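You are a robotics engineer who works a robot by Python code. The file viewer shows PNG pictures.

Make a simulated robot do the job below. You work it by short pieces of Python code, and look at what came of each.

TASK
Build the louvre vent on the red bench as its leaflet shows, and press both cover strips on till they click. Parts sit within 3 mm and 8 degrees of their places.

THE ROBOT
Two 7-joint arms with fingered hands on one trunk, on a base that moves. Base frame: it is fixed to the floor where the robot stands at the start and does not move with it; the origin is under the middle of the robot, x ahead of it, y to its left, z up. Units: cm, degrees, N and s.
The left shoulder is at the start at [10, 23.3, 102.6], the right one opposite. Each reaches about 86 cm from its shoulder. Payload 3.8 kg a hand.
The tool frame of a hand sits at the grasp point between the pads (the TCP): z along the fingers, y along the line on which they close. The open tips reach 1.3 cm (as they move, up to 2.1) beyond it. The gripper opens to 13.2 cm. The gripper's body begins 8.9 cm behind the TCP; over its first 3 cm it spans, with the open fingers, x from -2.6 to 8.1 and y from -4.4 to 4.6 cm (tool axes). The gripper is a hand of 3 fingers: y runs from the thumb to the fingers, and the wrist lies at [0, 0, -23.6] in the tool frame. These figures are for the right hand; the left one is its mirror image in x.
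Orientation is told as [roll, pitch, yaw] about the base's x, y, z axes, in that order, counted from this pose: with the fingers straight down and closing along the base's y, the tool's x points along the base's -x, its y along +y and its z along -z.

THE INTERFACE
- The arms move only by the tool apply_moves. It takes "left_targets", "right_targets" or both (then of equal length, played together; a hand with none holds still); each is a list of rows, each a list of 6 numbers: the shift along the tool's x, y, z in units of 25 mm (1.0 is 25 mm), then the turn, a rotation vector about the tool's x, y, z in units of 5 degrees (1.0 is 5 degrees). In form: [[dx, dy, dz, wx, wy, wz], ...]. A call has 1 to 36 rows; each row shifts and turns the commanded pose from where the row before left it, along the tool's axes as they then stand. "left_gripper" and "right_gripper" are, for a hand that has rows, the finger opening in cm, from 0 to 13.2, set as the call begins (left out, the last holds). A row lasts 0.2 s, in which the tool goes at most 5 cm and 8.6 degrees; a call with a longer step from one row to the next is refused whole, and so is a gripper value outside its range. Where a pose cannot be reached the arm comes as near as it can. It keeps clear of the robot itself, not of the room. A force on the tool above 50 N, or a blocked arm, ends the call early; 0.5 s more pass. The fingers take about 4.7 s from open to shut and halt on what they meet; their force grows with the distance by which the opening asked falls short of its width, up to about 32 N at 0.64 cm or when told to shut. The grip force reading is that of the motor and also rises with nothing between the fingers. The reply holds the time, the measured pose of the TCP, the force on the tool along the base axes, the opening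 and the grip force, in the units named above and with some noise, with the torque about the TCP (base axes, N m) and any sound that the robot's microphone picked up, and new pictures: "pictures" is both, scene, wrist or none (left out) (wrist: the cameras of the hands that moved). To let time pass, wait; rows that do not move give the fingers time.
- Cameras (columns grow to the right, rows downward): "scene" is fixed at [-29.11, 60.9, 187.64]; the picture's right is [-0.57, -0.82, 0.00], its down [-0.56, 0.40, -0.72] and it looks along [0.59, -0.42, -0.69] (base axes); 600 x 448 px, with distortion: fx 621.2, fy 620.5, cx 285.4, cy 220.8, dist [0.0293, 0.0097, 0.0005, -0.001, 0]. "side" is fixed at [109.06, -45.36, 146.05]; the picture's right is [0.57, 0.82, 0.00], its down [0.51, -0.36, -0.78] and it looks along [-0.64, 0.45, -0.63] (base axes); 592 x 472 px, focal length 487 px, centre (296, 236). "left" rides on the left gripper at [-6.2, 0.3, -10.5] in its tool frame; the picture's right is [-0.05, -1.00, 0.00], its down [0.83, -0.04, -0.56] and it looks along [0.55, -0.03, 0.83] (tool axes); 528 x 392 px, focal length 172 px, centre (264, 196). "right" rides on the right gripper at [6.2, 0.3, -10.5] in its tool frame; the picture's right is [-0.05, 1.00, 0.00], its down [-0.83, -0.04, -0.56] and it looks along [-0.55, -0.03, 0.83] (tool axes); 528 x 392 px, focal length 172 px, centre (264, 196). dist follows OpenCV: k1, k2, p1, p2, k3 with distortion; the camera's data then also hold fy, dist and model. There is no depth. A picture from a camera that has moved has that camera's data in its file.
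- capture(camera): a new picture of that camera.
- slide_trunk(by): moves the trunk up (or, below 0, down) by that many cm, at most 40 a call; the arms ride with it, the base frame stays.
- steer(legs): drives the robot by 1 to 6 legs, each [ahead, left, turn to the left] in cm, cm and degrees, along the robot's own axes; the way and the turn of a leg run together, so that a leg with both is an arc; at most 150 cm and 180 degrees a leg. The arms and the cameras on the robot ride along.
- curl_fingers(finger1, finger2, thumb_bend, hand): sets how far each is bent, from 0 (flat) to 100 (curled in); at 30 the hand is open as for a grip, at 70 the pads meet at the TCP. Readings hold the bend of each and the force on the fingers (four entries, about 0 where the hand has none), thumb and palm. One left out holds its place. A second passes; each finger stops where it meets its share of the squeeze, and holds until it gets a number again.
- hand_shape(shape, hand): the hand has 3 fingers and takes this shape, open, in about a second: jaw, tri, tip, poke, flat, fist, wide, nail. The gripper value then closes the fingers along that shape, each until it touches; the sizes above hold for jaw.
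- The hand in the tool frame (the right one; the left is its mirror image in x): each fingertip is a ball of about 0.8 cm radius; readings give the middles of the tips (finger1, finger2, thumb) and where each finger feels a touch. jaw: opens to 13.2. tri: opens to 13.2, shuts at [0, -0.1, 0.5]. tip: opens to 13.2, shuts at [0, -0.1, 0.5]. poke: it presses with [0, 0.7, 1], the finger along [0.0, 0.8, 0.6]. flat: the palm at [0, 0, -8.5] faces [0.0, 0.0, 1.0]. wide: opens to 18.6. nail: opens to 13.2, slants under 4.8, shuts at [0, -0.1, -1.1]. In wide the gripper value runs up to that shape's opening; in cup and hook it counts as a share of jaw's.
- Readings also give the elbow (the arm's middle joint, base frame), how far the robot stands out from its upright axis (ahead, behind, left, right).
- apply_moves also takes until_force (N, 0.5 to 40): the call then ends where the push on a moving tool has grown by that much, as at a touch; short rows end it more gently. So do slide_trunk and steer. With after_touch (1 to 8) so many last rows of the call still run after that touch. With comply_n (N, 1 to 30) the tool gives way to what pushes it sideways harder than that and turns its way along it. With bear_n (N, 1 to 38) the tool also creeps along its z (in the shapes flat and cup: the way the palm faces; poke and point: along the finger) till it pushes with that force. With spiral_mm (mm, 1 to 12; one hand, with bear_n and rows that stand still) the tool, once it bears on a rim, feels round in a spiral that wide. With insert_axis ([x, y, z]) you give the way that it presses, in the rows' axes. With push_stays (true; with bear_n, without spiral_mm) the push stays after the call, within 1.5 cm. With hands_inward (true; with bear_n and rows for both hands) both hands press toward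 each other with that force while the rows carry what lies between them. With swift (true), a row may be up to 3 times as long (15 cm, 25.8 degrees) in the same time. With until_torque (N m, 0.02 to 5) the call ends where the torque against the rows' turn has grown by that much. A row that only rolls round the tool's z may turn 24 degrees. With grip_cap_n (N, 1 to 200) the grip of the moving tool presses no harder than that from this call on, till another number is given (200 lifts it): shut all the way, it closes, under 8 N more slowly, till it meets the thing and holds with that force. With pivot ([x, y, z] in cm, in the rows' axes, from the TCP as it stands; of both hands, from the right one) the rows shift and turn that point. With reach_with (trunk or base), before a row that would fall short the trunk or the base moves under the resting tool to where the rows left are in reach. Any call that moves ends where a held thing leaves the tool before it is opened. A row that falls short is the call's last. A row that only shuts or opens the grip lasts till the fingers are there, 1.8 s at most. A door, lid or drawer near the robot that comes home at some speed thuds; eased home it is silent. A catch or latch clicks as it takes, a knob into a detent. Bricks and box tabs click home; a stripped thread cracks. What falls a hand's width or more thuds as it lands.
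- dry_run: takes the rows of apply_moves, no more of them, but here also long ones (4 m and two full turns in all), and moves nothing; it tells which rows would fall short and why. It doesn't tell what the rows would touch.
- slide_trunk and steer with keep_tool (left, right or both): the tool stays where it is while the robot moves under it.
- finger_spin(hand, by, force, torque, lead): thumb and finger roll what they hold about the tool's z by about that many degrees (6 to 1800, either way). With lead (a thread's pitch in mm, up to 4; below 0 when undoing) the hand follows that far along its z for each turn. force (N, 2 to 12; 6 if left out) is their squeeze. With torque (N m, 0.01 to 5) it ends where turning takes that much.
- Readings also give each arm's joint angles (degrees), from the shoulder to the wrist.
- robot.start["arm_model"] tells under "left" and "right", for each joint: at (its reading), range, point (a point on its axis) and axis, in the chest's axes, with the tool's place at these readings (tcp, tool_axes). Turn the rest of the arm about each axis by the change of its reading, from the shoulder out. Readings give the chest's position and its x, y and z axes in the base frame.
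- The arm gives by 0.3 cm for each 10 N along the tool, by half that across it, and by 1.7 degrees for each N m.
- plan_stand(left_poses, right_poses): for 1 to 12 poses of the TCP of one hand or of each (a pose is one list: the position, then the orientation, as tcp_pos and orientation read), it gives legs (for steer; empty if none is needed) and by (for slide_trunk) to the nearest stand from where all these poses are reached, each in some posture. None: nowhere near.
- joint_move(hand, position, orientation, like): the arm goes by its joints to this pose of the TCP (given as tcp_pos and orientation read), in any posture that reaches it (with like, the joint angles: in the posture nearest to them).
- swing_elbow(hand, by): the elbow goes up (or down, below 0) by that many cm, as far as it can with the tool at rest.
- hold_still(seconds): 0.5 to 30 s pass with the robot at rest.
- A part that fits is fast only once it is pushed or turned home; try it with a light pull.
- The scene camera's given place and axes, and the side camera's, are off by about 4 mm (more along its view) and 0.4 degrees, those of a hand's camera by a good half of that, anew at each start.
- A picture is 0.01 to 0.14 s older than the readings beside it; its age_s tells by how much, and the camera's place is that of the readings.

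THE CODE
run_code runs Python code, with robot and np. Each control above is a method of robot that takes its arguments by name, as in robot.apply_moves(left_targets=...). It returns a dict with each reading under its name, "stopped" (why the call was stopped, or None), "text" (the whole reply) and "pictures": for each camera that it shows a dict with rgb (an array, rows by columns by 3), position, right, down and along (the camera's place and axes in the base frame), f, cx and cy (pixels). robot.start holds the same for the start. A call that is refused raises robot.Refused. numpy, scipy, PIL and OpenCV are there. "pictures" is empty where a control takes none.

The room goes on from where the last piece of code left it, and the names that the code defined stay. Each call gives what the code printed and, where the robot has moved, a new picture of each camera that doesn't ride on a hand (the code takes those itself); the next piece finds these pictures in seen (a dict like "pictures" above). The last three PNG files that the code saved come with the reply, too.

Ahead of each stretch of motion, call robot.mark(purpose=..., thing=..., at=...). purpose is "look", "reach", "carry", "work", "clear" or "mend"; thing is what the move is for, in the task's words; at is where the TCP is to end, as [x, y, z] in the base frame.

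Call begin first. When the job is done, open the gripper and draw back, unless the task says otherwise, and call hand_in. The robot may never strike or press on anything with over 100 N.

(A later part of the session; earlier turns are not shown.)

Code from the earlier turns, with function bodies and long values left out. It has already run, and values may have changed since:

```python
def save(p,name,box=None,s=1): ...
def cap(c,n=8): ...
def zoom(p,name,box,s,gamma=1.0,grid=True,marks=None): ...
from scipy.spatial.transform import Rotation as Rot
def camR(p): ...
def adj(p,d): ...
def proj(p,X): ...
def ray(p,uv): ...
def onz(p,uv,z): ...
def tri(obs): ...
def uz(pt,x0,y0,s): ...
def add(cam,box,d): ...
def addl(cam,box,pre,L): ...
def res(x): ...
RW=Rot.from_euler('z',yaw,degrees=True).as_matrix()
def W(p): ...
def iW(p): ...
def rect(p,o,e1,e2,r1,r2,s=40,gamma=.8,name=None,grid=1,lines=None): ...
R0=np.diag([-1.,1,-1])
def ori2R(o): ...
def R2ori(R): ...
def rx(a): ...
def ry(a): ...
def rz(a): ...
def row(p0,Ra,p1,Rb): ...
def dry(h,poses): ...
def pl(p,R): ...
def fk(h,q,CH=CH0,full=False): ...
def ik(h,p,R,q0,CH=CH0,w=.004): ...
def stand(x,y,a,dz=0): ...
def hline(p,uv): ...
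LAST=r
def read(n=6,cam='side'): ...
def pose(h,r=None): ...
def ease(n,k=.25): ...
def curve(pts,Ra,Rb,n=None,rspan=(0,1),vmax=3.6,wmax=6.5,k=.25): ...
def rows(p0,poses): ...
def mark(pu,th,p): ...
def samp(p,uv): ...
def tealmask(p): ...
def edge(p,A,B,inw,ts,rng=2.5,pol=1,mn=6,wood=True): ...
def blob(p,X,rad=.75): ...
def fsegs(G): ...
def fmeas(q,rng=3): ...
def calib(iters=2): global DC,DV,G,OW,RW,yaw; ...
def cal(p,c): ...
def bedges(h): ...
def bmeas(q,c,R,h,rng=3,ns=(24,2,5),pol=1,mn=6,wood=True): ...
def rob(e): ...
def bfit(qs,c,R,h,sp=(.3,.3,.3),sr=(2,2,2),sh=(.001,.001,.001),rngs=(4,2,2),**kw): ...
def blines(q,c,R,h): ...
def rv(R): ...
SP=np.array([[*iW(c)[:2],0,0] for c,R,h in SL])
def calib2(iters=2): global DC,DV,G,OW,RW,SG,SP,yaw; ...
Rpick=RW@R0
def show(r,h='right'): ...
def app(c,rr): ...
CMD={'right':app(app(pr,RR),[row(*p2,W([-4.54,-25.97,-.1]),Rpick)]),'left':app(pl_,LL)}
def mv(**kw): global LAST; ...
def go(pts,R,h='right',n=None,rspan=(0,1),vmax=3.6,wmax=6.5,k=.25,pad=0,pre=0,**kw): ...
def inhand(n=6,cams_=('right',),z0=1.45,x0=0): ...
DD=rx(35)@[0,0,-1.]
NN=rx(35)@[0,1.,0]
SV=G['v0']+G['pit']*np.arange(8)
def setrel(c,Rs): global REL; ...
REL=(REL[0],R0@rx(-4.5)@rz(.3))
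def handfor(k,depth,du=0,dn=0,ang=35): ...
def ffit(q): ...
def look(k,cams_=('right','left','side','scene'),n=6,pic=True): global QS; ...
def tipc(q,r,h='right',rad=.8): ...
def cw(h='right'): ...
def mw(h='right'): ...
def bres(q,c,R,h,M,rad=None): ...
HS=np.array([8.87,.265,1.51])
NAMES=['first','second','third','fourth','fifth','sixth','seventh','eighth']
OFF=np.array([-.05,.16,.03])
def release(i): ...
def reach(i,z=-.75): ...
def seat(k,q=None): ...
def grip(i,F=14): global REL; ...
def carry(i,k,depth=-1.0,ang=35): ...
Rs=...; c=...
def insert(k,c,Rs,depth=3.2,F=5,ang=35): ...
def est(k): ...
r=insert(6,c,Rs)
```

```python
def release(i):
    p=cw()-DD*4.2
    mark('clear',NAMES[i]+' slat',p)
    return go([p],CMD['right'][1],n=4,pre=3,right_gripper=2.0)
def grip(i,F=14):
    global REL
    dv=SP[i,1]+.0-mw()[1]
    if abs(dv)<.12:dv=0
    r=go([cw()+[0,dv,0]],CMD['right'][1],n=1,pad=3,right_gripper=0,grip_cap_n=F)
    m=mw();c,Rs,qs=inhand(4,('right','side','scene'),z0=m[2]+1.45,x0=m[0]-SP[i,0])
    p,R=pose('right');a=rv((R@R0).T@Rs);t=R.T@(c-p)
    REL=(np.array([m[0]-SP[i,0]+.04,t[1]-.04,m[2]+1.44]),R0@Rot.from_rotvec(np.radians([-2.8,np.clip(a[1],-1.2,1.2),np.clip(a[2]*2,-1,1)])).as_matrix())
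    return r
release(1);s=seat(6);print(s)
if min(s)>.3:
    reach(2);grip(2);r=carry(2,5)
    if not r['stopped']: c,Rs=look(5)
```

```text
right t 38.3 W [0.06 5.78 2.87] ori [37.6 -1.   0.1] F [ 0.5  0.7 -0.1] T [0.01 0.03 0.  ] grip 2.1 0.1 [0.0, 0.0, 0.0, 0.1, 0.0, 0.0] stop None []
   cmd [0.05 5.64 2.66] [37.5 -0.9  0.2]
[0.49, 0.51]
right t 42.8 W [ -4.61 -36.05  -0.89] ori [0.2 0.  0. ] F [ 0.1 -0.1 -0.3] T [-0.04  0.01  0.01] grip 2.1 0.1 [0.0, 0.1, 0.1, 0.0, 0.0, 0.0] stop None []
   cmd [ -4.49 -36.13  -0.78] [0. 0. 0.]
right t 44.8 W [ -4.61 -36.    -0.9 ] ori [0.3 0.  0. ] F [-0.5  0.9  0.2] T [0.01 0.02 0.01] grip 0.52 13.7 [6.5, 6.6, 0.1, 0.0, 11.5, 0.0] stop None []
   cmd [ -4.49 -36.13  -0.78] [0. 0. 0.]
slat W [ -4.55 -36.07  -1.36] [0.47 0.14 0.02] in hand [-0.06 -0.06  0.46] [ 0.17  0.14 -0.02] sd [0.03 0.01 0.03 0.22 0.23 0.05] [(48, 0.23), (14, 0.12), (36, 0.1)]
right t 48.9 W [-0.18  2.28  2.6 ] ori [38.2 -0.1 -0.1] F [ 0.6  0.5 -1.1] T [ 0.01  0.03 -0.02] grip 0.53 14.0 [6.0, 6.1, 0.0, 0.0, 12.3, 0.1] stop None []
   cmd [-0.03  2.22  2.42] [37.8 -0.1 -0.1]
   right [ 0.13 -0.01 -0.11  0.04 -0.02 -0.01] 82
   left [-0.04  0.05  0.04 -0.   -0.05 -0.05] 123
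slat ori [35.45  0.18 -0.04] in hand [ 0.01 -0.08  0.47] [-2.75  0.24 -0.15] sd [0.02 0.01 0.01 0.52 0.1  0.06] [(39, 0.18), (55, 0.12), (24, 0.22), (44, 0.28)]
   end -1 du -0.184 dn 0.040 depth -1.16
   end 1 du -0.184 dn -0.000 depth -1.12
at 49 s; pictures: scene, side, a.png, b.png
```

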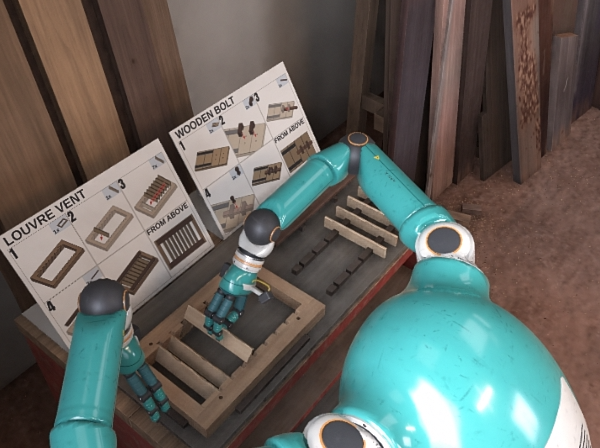

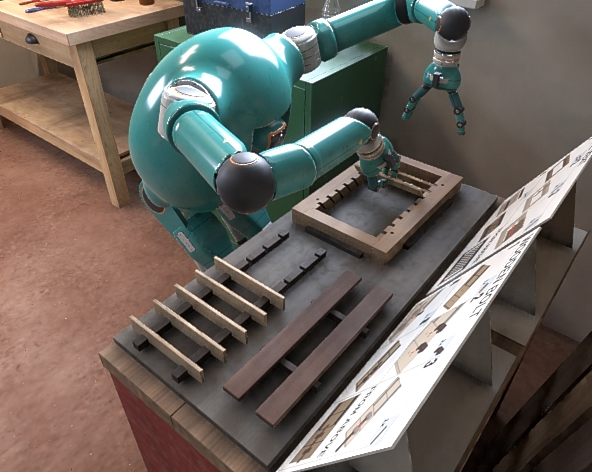

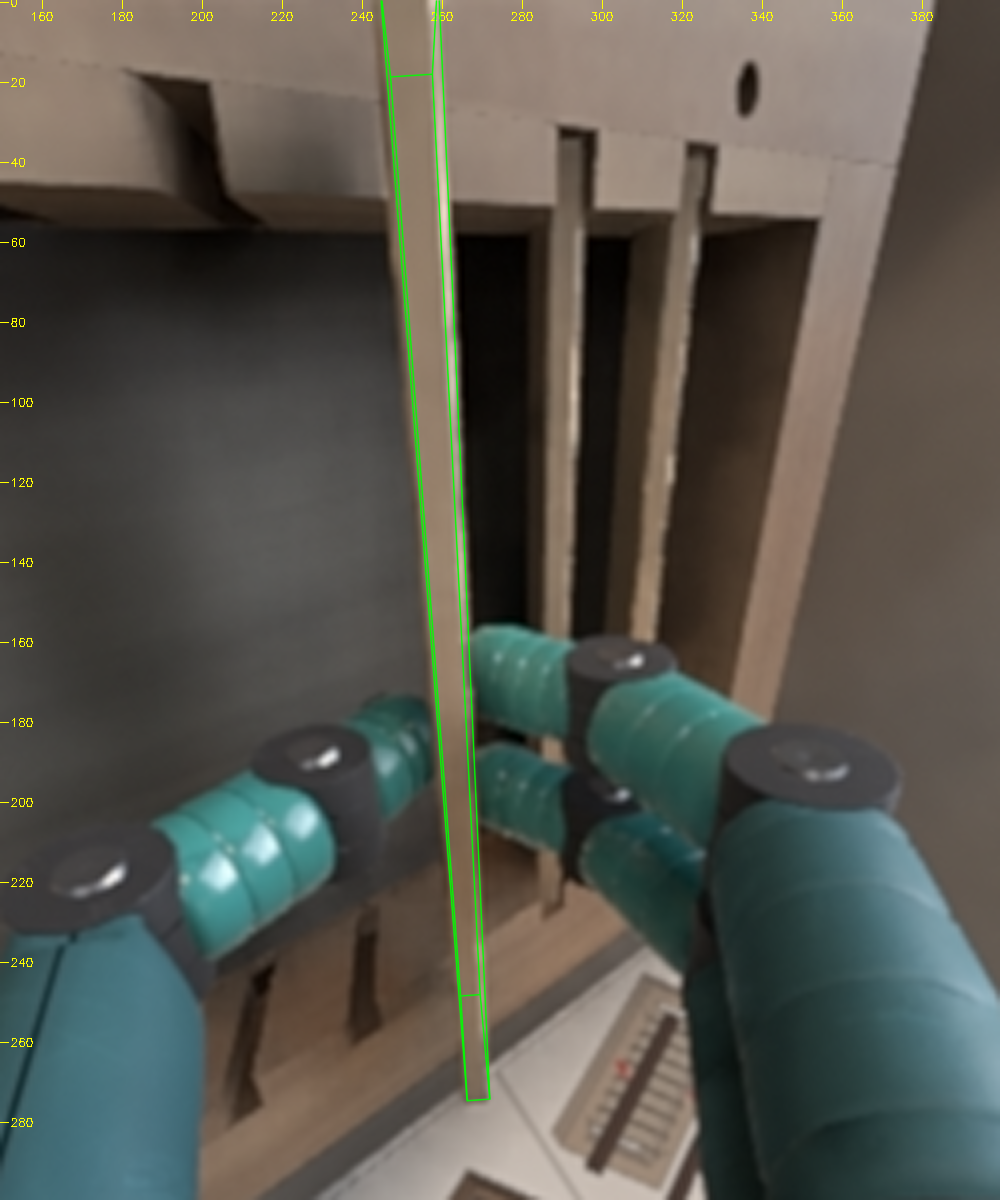

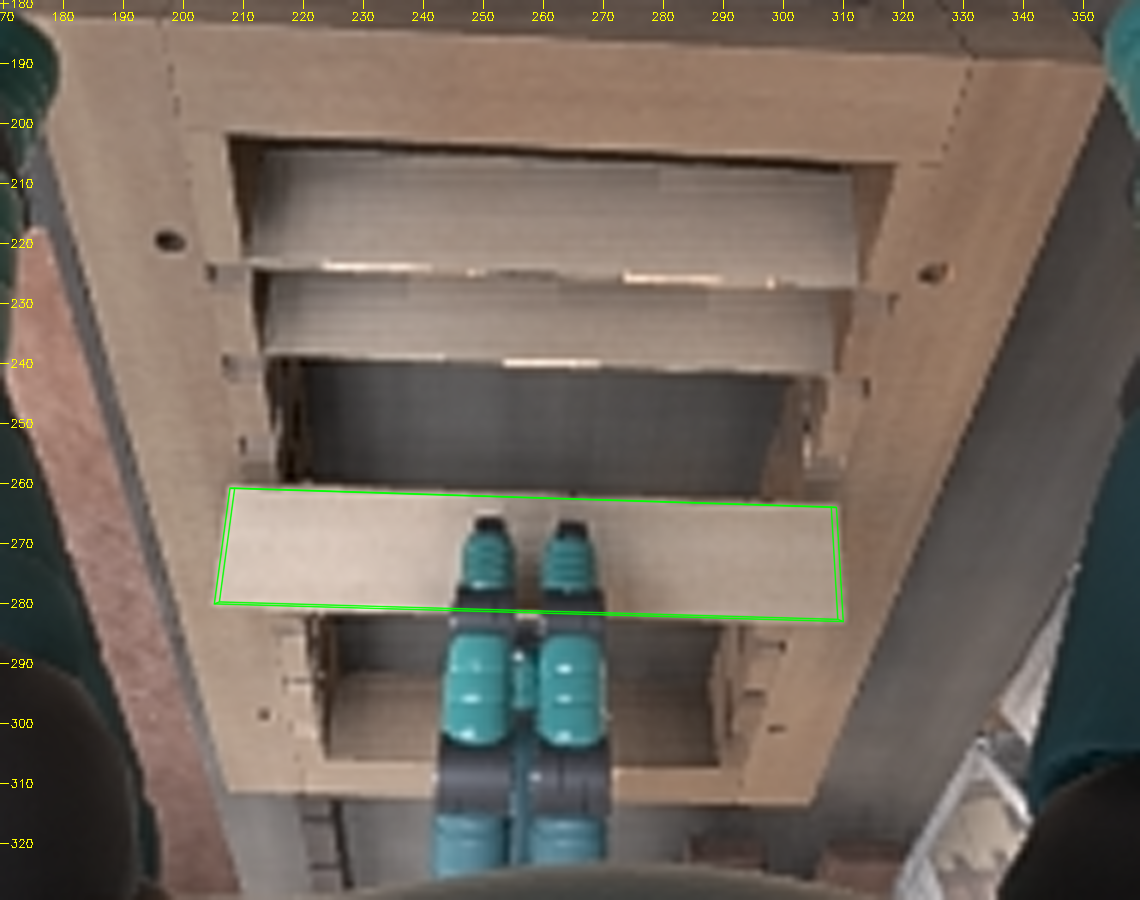

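```python
import inspect
def carry(i,k,depth=-1.0,ang=35):
    mark('carry',NAMES[i]+' slat',handfor(k,3.0 if k>1 else 1.7)[0])
    p1,R1=handfor(k,depth,ang=ang);p1=p1-[-.11,.1,.12];p0=cw();Ra=CMD['right'][1]
    up=[(W(p0+[0,0,z]),Ra) for z in(.3,1.0,2.0)]
    pts=np.array([W(p) for p in[p0+[0,0,2],p0+[0,0,7.5],(p0+p1)/2*[1,1,0]+[0,-1,6.3],p1-DD*3.5,p1]])
    cv=curve(pts,Ra,R1,400,(.05,.88),k=1e-6);Ls=sum(np.linalg.norm(cv[j+1][0]-cv[j][0]) for j in range(399))
    for n in range(6,30):
        v=np.minimum(3.6,np.minimum(1.6+.9*np.arange(n),.5+1.0*np.arange(n)[::-1]))
        if v.sum()>=Ls:
            f=np.cumsum(v)/v.sum();ps=up+[cv[max(0,int(round(x*400))-1)] for x in f];rr=rows(CMD['right'],ps)
            if max(np.linalg.norm(w[3:]) for w in rr)*5<7.5:break
    return mv(right_targets=rr+[[0]*6])
def step(i,depth=3.0,z=-.65):
    global c,Rs
    k=7-i
    r=insert(k,c,Rs,depth);est(k);s=seat(k);print(s)
    if r['stopped'] or None in s or min(s)<depth-3.6:
        print('CHECK');look(k);return
    release(i);s=seat(k);print(s)
    if None in s or min(s)<.3:
        print('CHECK seat');zoom(cap('right',4),'a.png',(100,0,428,300),2,.8);zoom(cap('left',4),'b.png',(170,180,360,330),4,.9);return
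    r=reach(i+1,z)
    if r['stopped']:return
    grip(i+1);r=carry(i+1,k-1)
    if not r['stopped']: c,Rs=look(k-1)
step(2)
```

```text
right t 51.2 W [0.13 4.1  0.36] ori [37.6 -0.4 -0.1] F [-0.  -0.4  1.1] T [ 0.01 -0.05  0.01] grip 0.53 14.1 [6.0, 6.7, 0.1, 0.1, 12.3, 0.0] stop stopped in row 9 (right hand): the force on the tool changed by as much as was asked; the commanded pose now lies on the row's line, as far along as the tool got ["stopped in row 9 (right hand): the force on the tool changed by as much as was asked; the commanded pose now lies on the row's line, as far along as the tool got"]
   cmd [ 0.15  4.62 -0.96] [37.3 -0.3 -0. ]
   kin end -1 du 0.126 dn 0.198 depth 1.75
   kin end 1 du 0.126 dn 0.210 depth 1.72
[-0.06, 0.82]
CHECK
   right [-0.03  0.03 -0.07  0.05  0.01 -0.1 ] 76
   left [-0.04  0.04  0.05 -0.01 -0.05 -0.04] 128
slat ori [33.77 -4.72 -2.53] in hand [-0.14 -0.27  0.71] [-3.94 -4.95  0.51] sd [0.04 0.01 0.03 0.23 0.51 0.06] [(48, 0.17), (21, 1.05), (10, 1.34), (14, 0.38)]
   end -1 du 0.450 dn -0.106 depth 2.80
   end 1 du 0.373 dn 0.093 depth 1.16
at 51 s; pictures: scene, side, a.png, b.png
```

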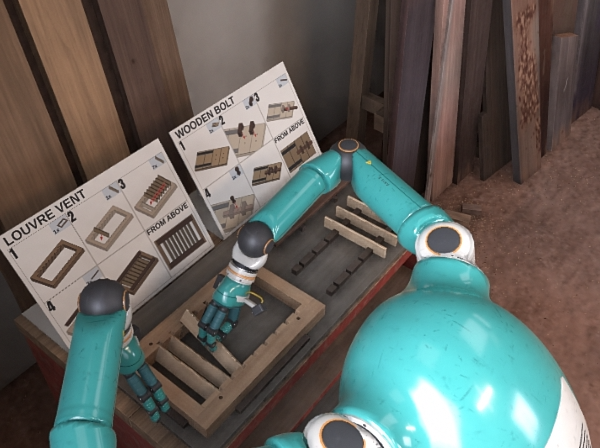

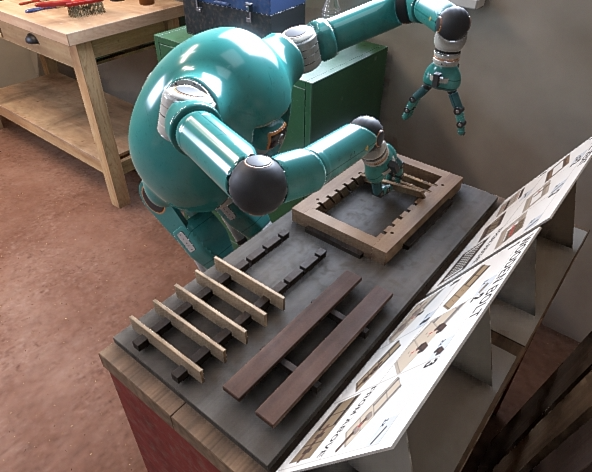

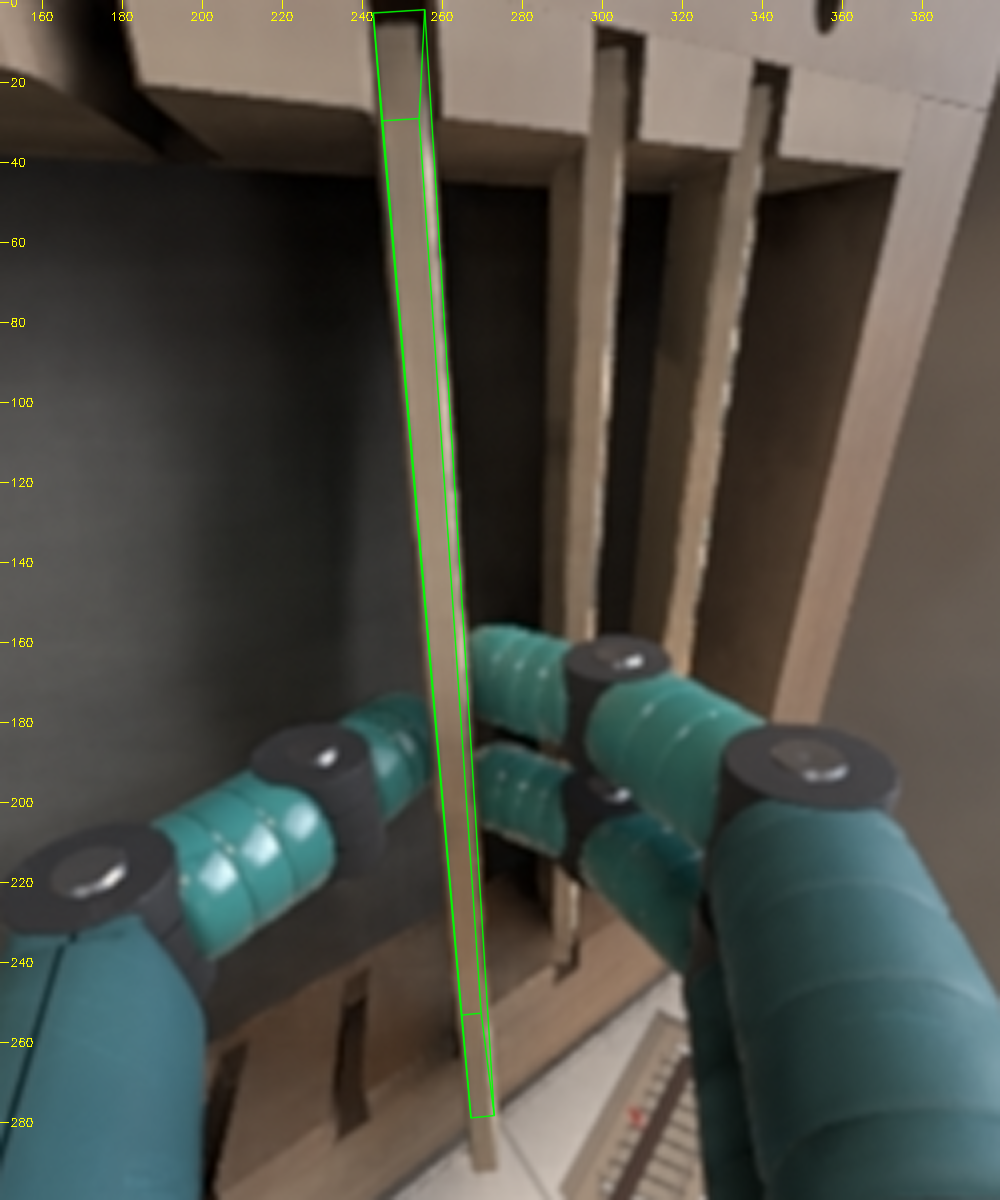

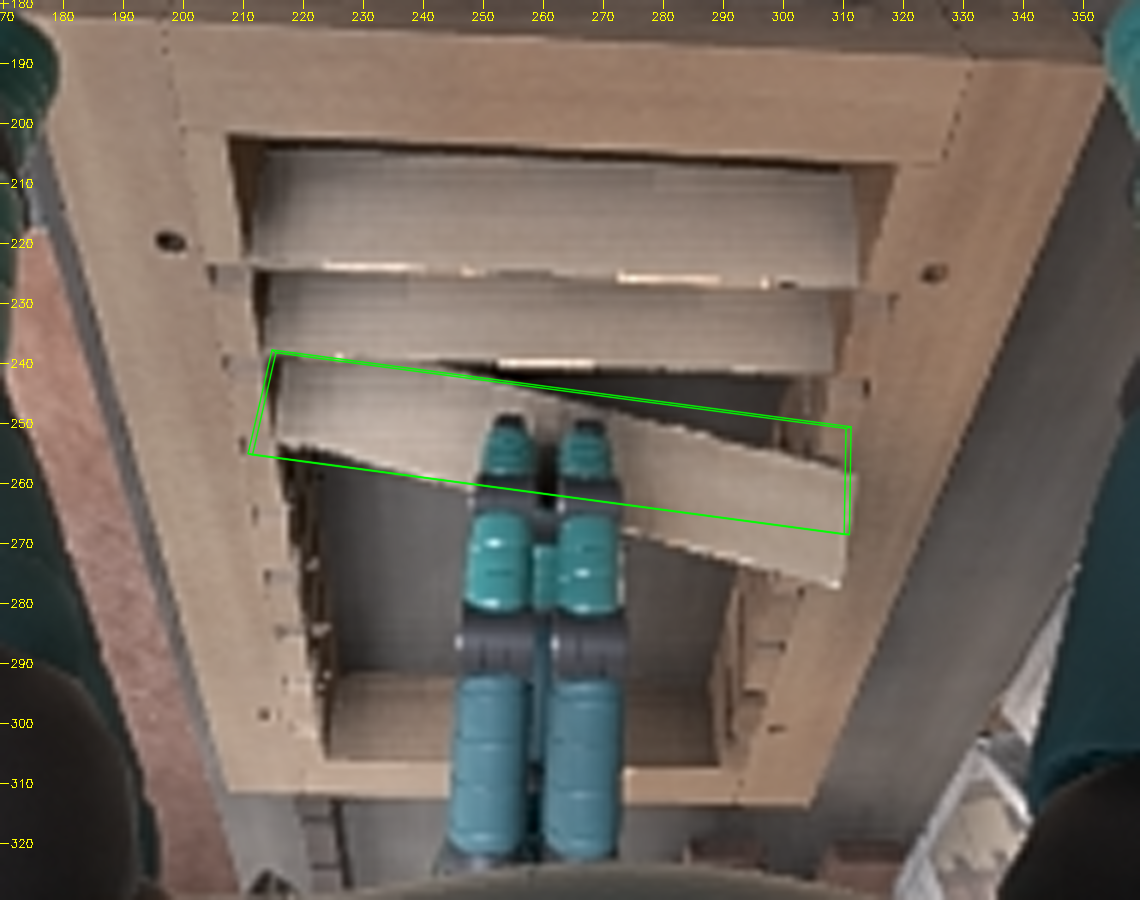

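```python
REL0=REL
REL=(REL0[0],REL0[1]@ry(-11))
c,Rs=look(5)
```

```text
right [-0.03  0.03 -0.07  0.05  0.01 -0.11] 76
   left [-0.04  0.04  0.05 -0.01 -0.05 -0.04] 128
slat ori [ 34.22 -10.3   -6.42] in hand [-0.06 -0.25  0.38] [ -3.96 -11.73   0.66] sd [0.01 0.01 0.01 0.2  0.13 0.05] [(52, 0.15), (41, 0.2), (14, 0.33), (35, 0.2)]
   end -1 du 0.707 dn -0.109 depth 3.48
   end 1 du 0.312 dn 0.111 depth -0.24
at 51 s; pictures: a.png, b.png
```

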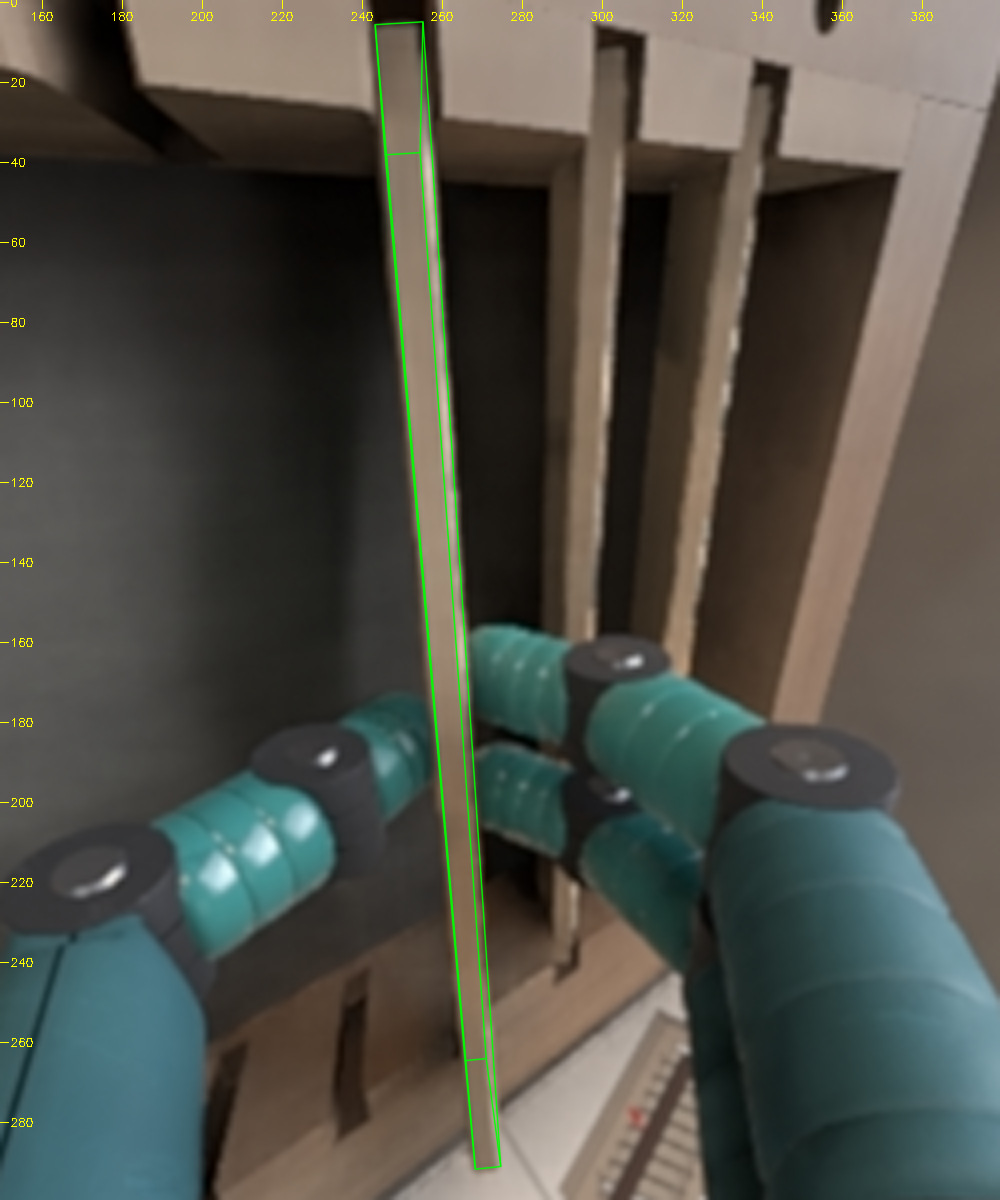

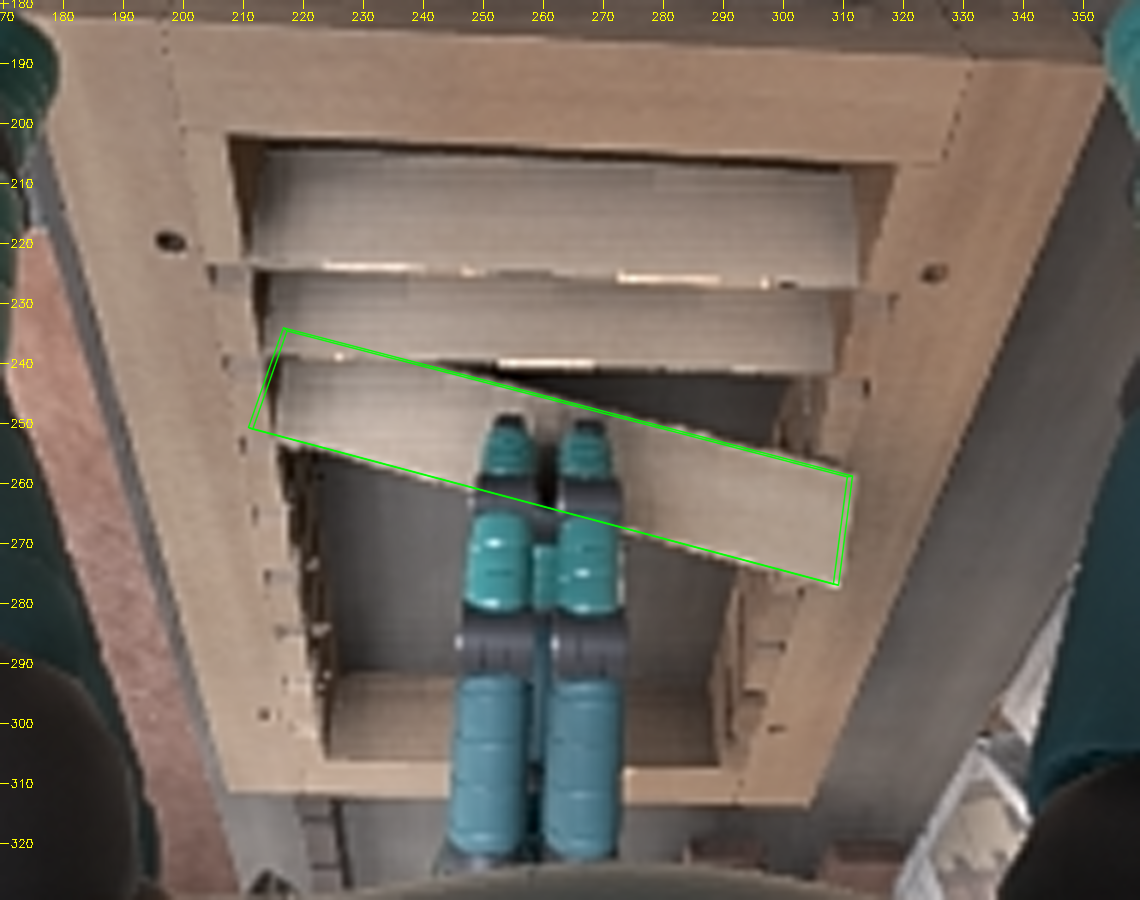

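```python
def mv(**kw):
    global LAST
    LAST=robot.apply_moves(**kw)
    for h in ('left','right'):
        if h+'_targets' in kw:
            show(LAST,h);rr=kw[h+'_targets'];c0=CMD[h]
            CMD[h]=app(c0,rr)
            if LAST['stopped']:
                import re
                m=re.search(r'row (\d+)',LAST['stopped'])
                if "row's line" in LAST['stopped'] and m:
                    n=int(m.group(1));a=app(c0,rr[:n-1]);b=app(c0,rr[:n]);d=b[0]-a[0]
                    if np.linalg.norm(d)>1e-6: d/=np.linalg.norm(d);CMD[h]=(a[0]+d*((pose(h)[0]-a[0])@d),a[1])
                    else: CMD[h]=a
                else: CMD[h]=pose(h)
            print('   cmd',iW(CMD[h][0]).round(2),R2ori(RW.T@CMD[h][1]).round(1))
    return LAST
CMD['right']=(W([.15,3.83,.17]),RW@ori2R([37.3,-.3,0]))
def handfor(k,depth,du=0,dn=0,ang=35,pitch=0):
    Rs=RW@rx(ang)@ry(pitch);b=W(np.array([du,SV[k],0])+DD*depth+NN*dn);c=b+Rs@[0,0,HS[2]]
    R=Rs@REL[1].T;return iW(c-R@REL[0]),R
def slide(k,c,Rs,L,**kw):
    setrel(c,Rs);pm,Rm=pose('right');pc,Rc=CMD['right'];ps=[]
    for a in L:
        p,R=handfor(k,*a);ps.append((W(p)+(pc-pm),Rc@Rm.T@R))
    return mv(right_targets=rows(CMD['right'],ps),**kw)
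mark('mend','third slat',handfor(5,3)[0])
r=slide(5,c,Rs,[(1.3,.42,0,34,-10.5),(.85,.25,0,34,-8.3),(.45,.1,0,34,-6),(.15,0,0,34,-4.3),(.1,-.03,0,34,-4),(.1,-.03,0,34,-4)])
c,Rs=look(5)
```

```text
right t 52.5 W [-0.07  3.15  1.4 ] ori [38.1  6.3  4.1] F [-0.2  0.8  0.1] T [ 0.04 -0.03  0.02] grip 0.52 14.0 [6.4, 6.4, 0.0, 0.0, 11.7, 0.0] stop None []
   cmd [-0.12  2.93  1.44] [37.9  6.7  4.2]
   right [ 0.   -0.01 -0.04  0.04  0.03 -0.1 ] 87
   left [-0.05  0.04  0.05 -0.01 -0.04 -0.04] 123
slat ori [34.02 -2.13 -1.7 ] in hand [-0.04 -0.24  0.36] [ -3.85 -10.25   0.24] sd [0.02 0.01 0.01 0.21 0.12 0.05] [(51, 0.18), (48, 0.22), (16, 0.47), (42, 0.19)]
   end -1 du 0.001 dn -0.144 depth 0.66
   end 1 du -0.019 dn -0.196 depth -0.18
at 53 s; pictures: scene, side, a.png, b.png
```

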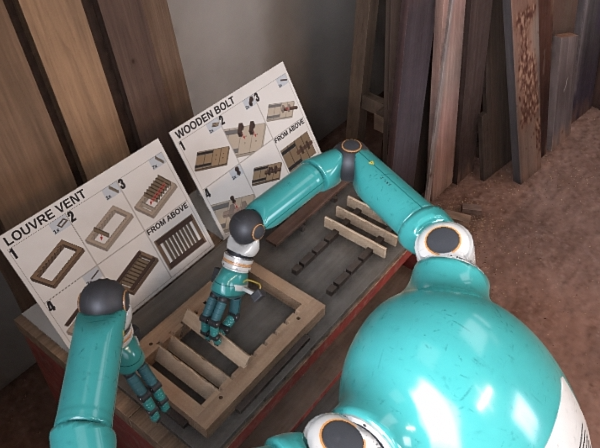

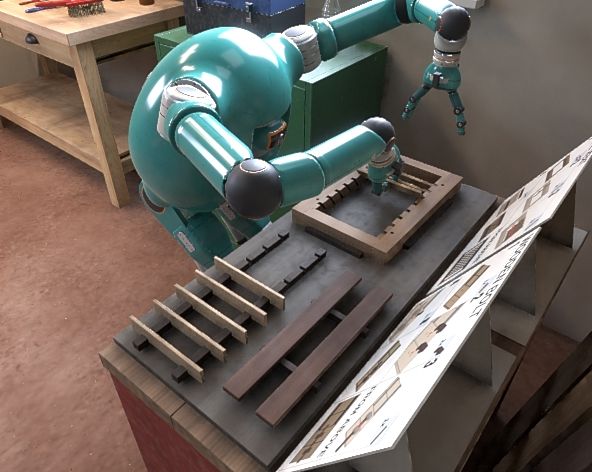

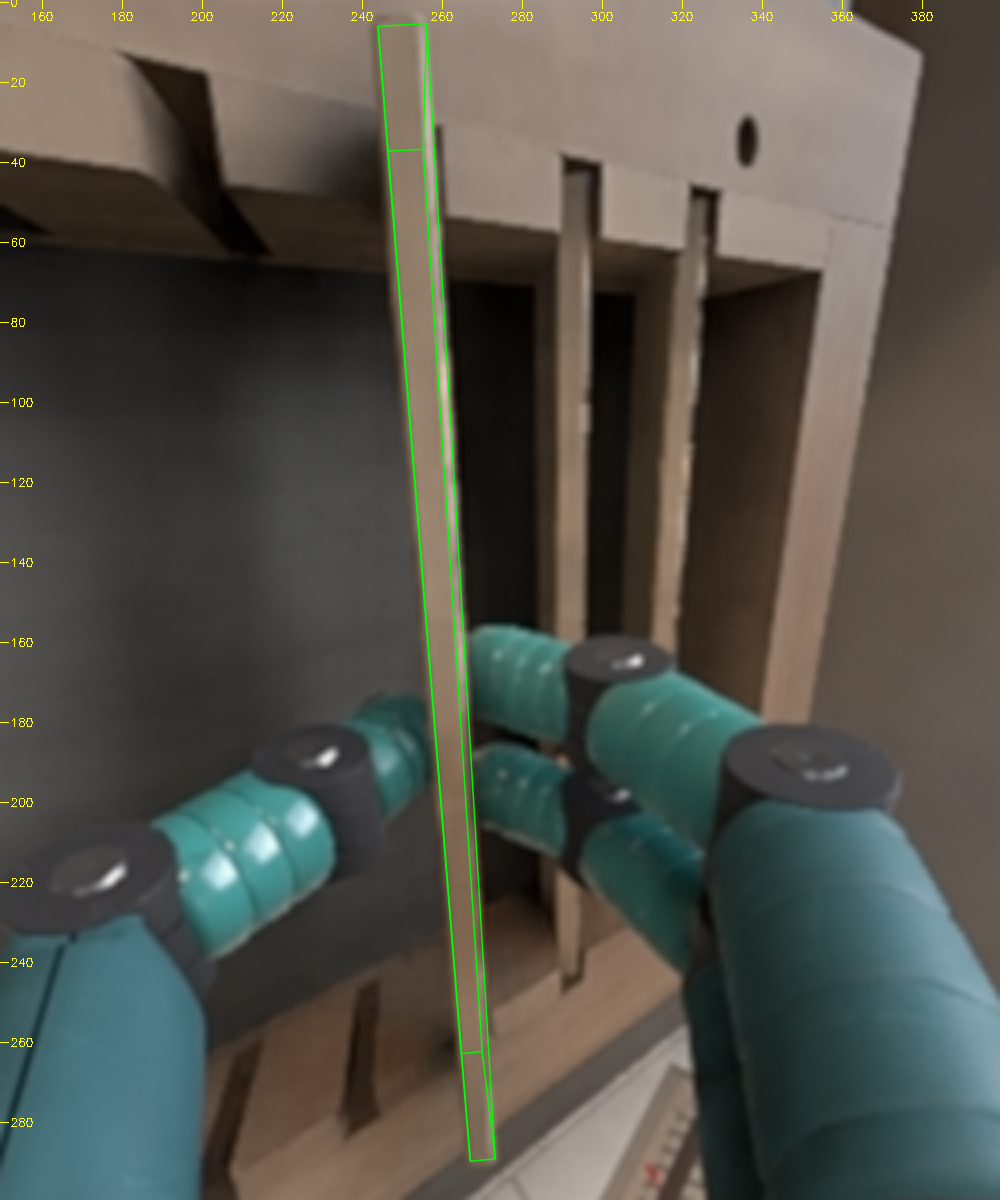

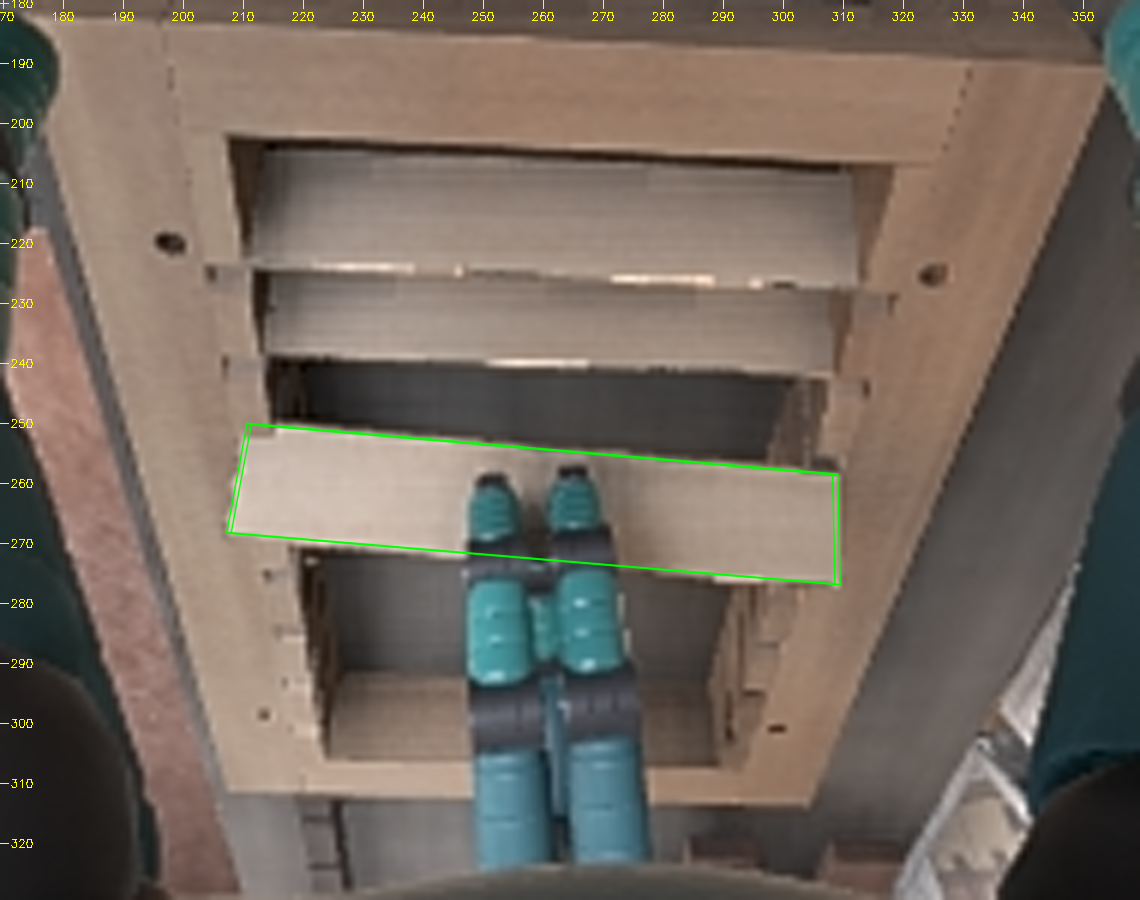

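```python
r=slide(5,c,Rs,[(.35,-.03,-.05,34,-1.8),(.6,-.05,-.03,34,-.7),(.95,-.04,-.03,34.5,0),(1.4,-.03,0,35,0),(1.9,-.02,0,35,0),(2.4,0,0,35,0),(2.8,0,0,35,0)],until_force=4)
est(5);print(seat(5))
zoom(cap('right',4),'a.png',(100,0,428,300),2,.8);zoom(cap('left',4),'b.png',(170,180,360,330),4,.9)
```

```text
right t 54.3 W [ 0.06  4.36 -0.41] ori [39.4  8.9  5.8] F [2.7 0.5 0.9] T [-0.01  0.03 -0.01] grip 0.52 14.6 [6.7, 6.0, 0.0, 0.0, 12.2, 0.0] stop None []
   cmd [-0.02  4.51 -0.58] [39.1  8.7  6. ]
   kin end -1 du 0.013 dn -0.103 depth 2.36
   kin end 1 du 0.012 dn -0.255 depth 2.48
[None, -0.24]
at 54 s; pictures: scene, side, a.png, b.png
```

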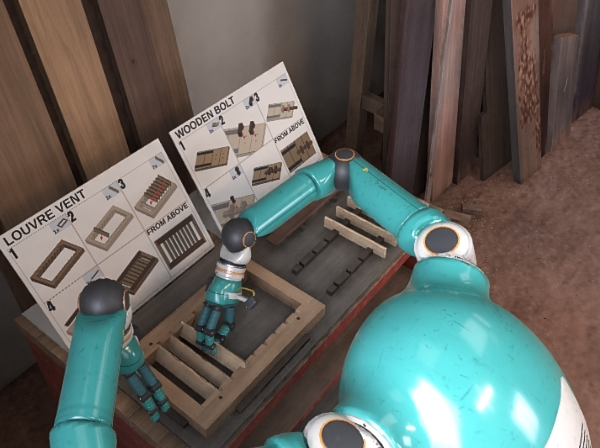

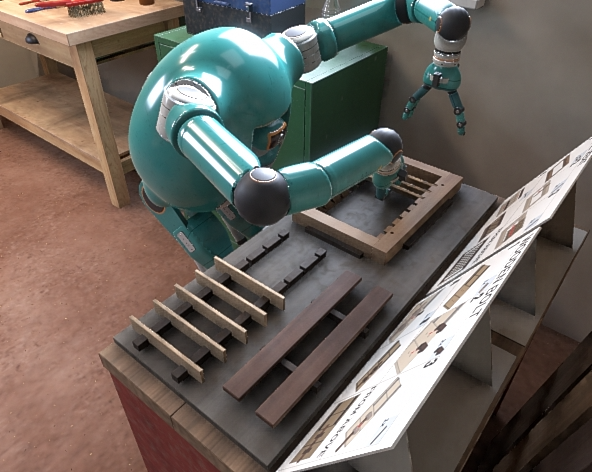

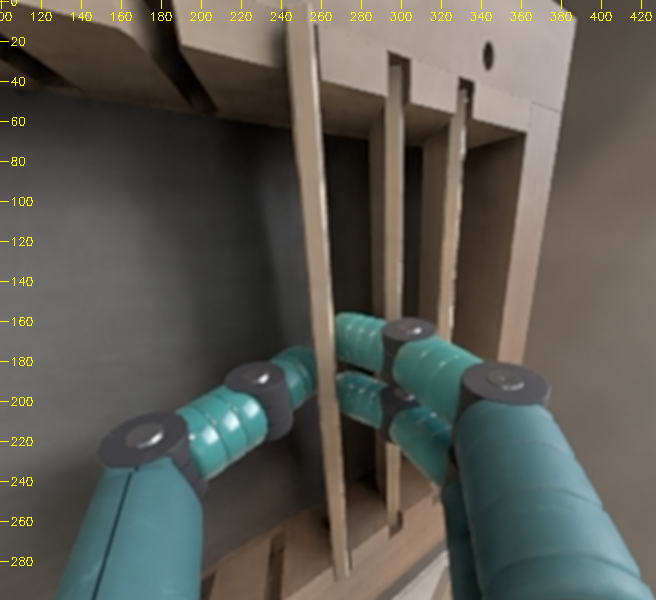

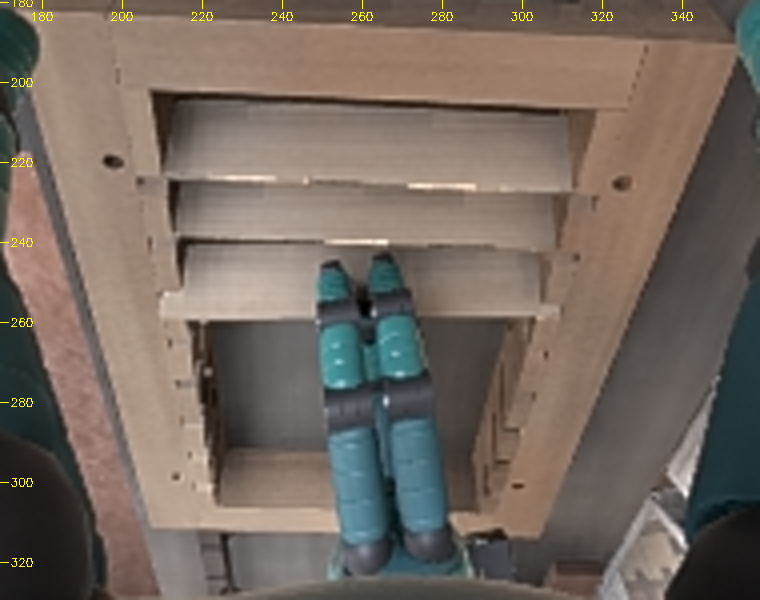

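```python
def carry(i,k,depth=-1.15,ang=35):
    mark('carry',NAMES[i]+' slat',handfor(k,3.0 if k>1 else 1.7)[0])
    p1,R1=handfor(k,depth,.15,0,ang,-2);p1=p1-[-.03,.15,.12];p0=cw();Ra=CMD['right'][1]
    up=[(W(p0+[0,0,z]),Ra) for z in(.3,1.0,2.0)]
    pts=np.array([W(p) for p in[p0+[0,0,2],p0+[0,0,7.5],(p0+p1)/2*[1,1,0]+[0,-1,6.3],p1-DD*3.5,p1]])
    cv=curve(pts,Ra,R1,400,(.05,.88),k=1e-6);Ls=sum(np.linalg.norm(cv[j+1][0]-cv[j][0]) for j in range(399))
    for n in range(6,31):
        v=np.minimum(3.8,np.minimum(1.6+.9*np.arange(n),.25+.7*np.arange(n)[::-1]))
        if v.sum()>=Ls:
            f=np.cumsum(v)/v.sum();ps=up+[cv[max(0,int(round(x*400))-1)] for x in f];rr=rows(CMD['right'],ps)
            if max(np.linalg.norm(w[3:]) for w in rr)*5<7.5:break
    return mv(right_targets=rr+[[0]*6]*2)
def insert(k,c,Rs,depth=3.0,F=5,ang=35):
    L=[(-.9,.17,.02,ang,-2),(-.55,.15,.02,ang,-2),(-.25,.03,0,ang,-2),(0,-.06,0,ang,-1.8),(.35,-.07,-.02,ang,-1),(.8,-.04,-.02,ang,-.2)]
    L+=[(d,0,0,ang,0) for d in np.linspace(.8,depth,int(np.ceil((depth-.8)/.5))+1)[1:]]
    return slide(k,c,Rs,L,until_force=F)
release(2);s=seat(5);print(s)
if None not in s and min(s)>.3:
    reach(3,-.65);grip(3);r=carry(3,4)
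    if not r['stopped']: c,Rs=look(4)
```

```text
right t 57.0 W [-0.13  2.34  2.86] ori [39.3  8.7  5.9] F [-0.5 -0.3 -0.6] T [ 0.03 -0.01  0.01] grip 2.04 0.1 [0.0, 0.0, 0.1, 0.0, 0.0, 0.1] stop None []
   cmd [-0.02  2.1   2.86] [39.1  8.7  6. ]
[None, -0.21]
at 57 s; pictures: scene, side
```

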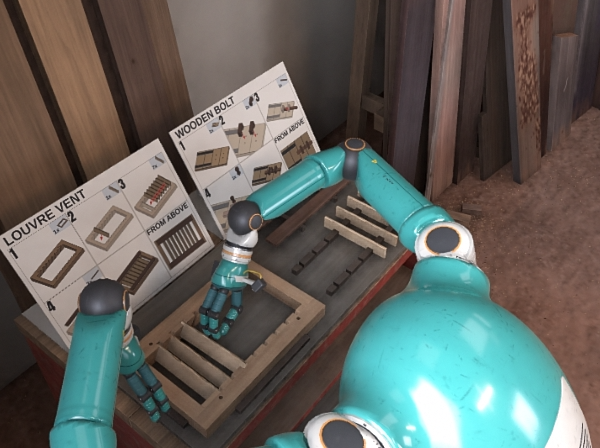

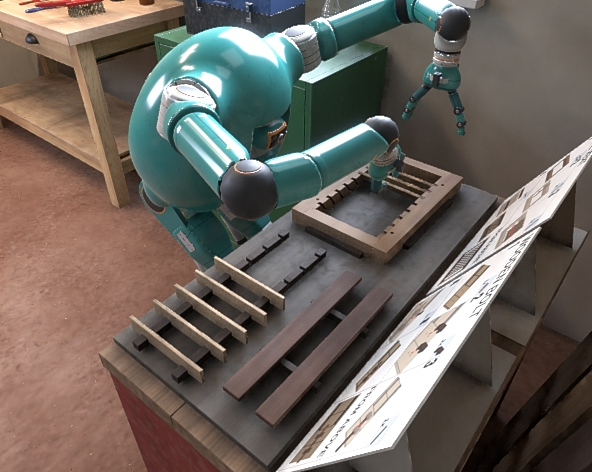

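```python
def slotfit(k,depth,cams_=('right','left','side','scene')):
    global QS
    QS=[ffit(cal(cap(cn,6),cn))[0] for cn in cams_];Rs=RW@rx(35)
    c,Rs,h,sd,inf=bfit(QS,W(np.array([0,SV[k],0])+DD*(depth-HS[2])-NN*.1),Rs,HS,sr=(3,2,2))
    print('slat ori',Rot.from_matrix(RW.T@Rs).as_euler('xyz',degrees=True).round(2),inf)
    for s in(-1,1):
        e=iW(c+Rs@[s*HS[0],0,-HS[2]])-[s*HS[0],SV[k],0];print('   end',s,'du %.3f dn %.3f depth %.2f'%(e[0],e@NN,e@DD))
    zoom(QS[0],'a.png',(150,0,400,300),4,.8);zoom(QS[1],'b.png',(170,180,360,330),6,.9)
    return c,Rs
c,Rs=slotfit(5,2.4)
```

```text
slat ori [34.88  1.88  1.12] [(48, 0.22), (45, 0.2), (15, 0.07), (44, 0.18)]
   end -1 du -0.043 dn -0.038 depth 2.30
   end 1 du -0.056 dn -0.088 depth 2.98
at 57 s; pictures: a.png, b.png
```

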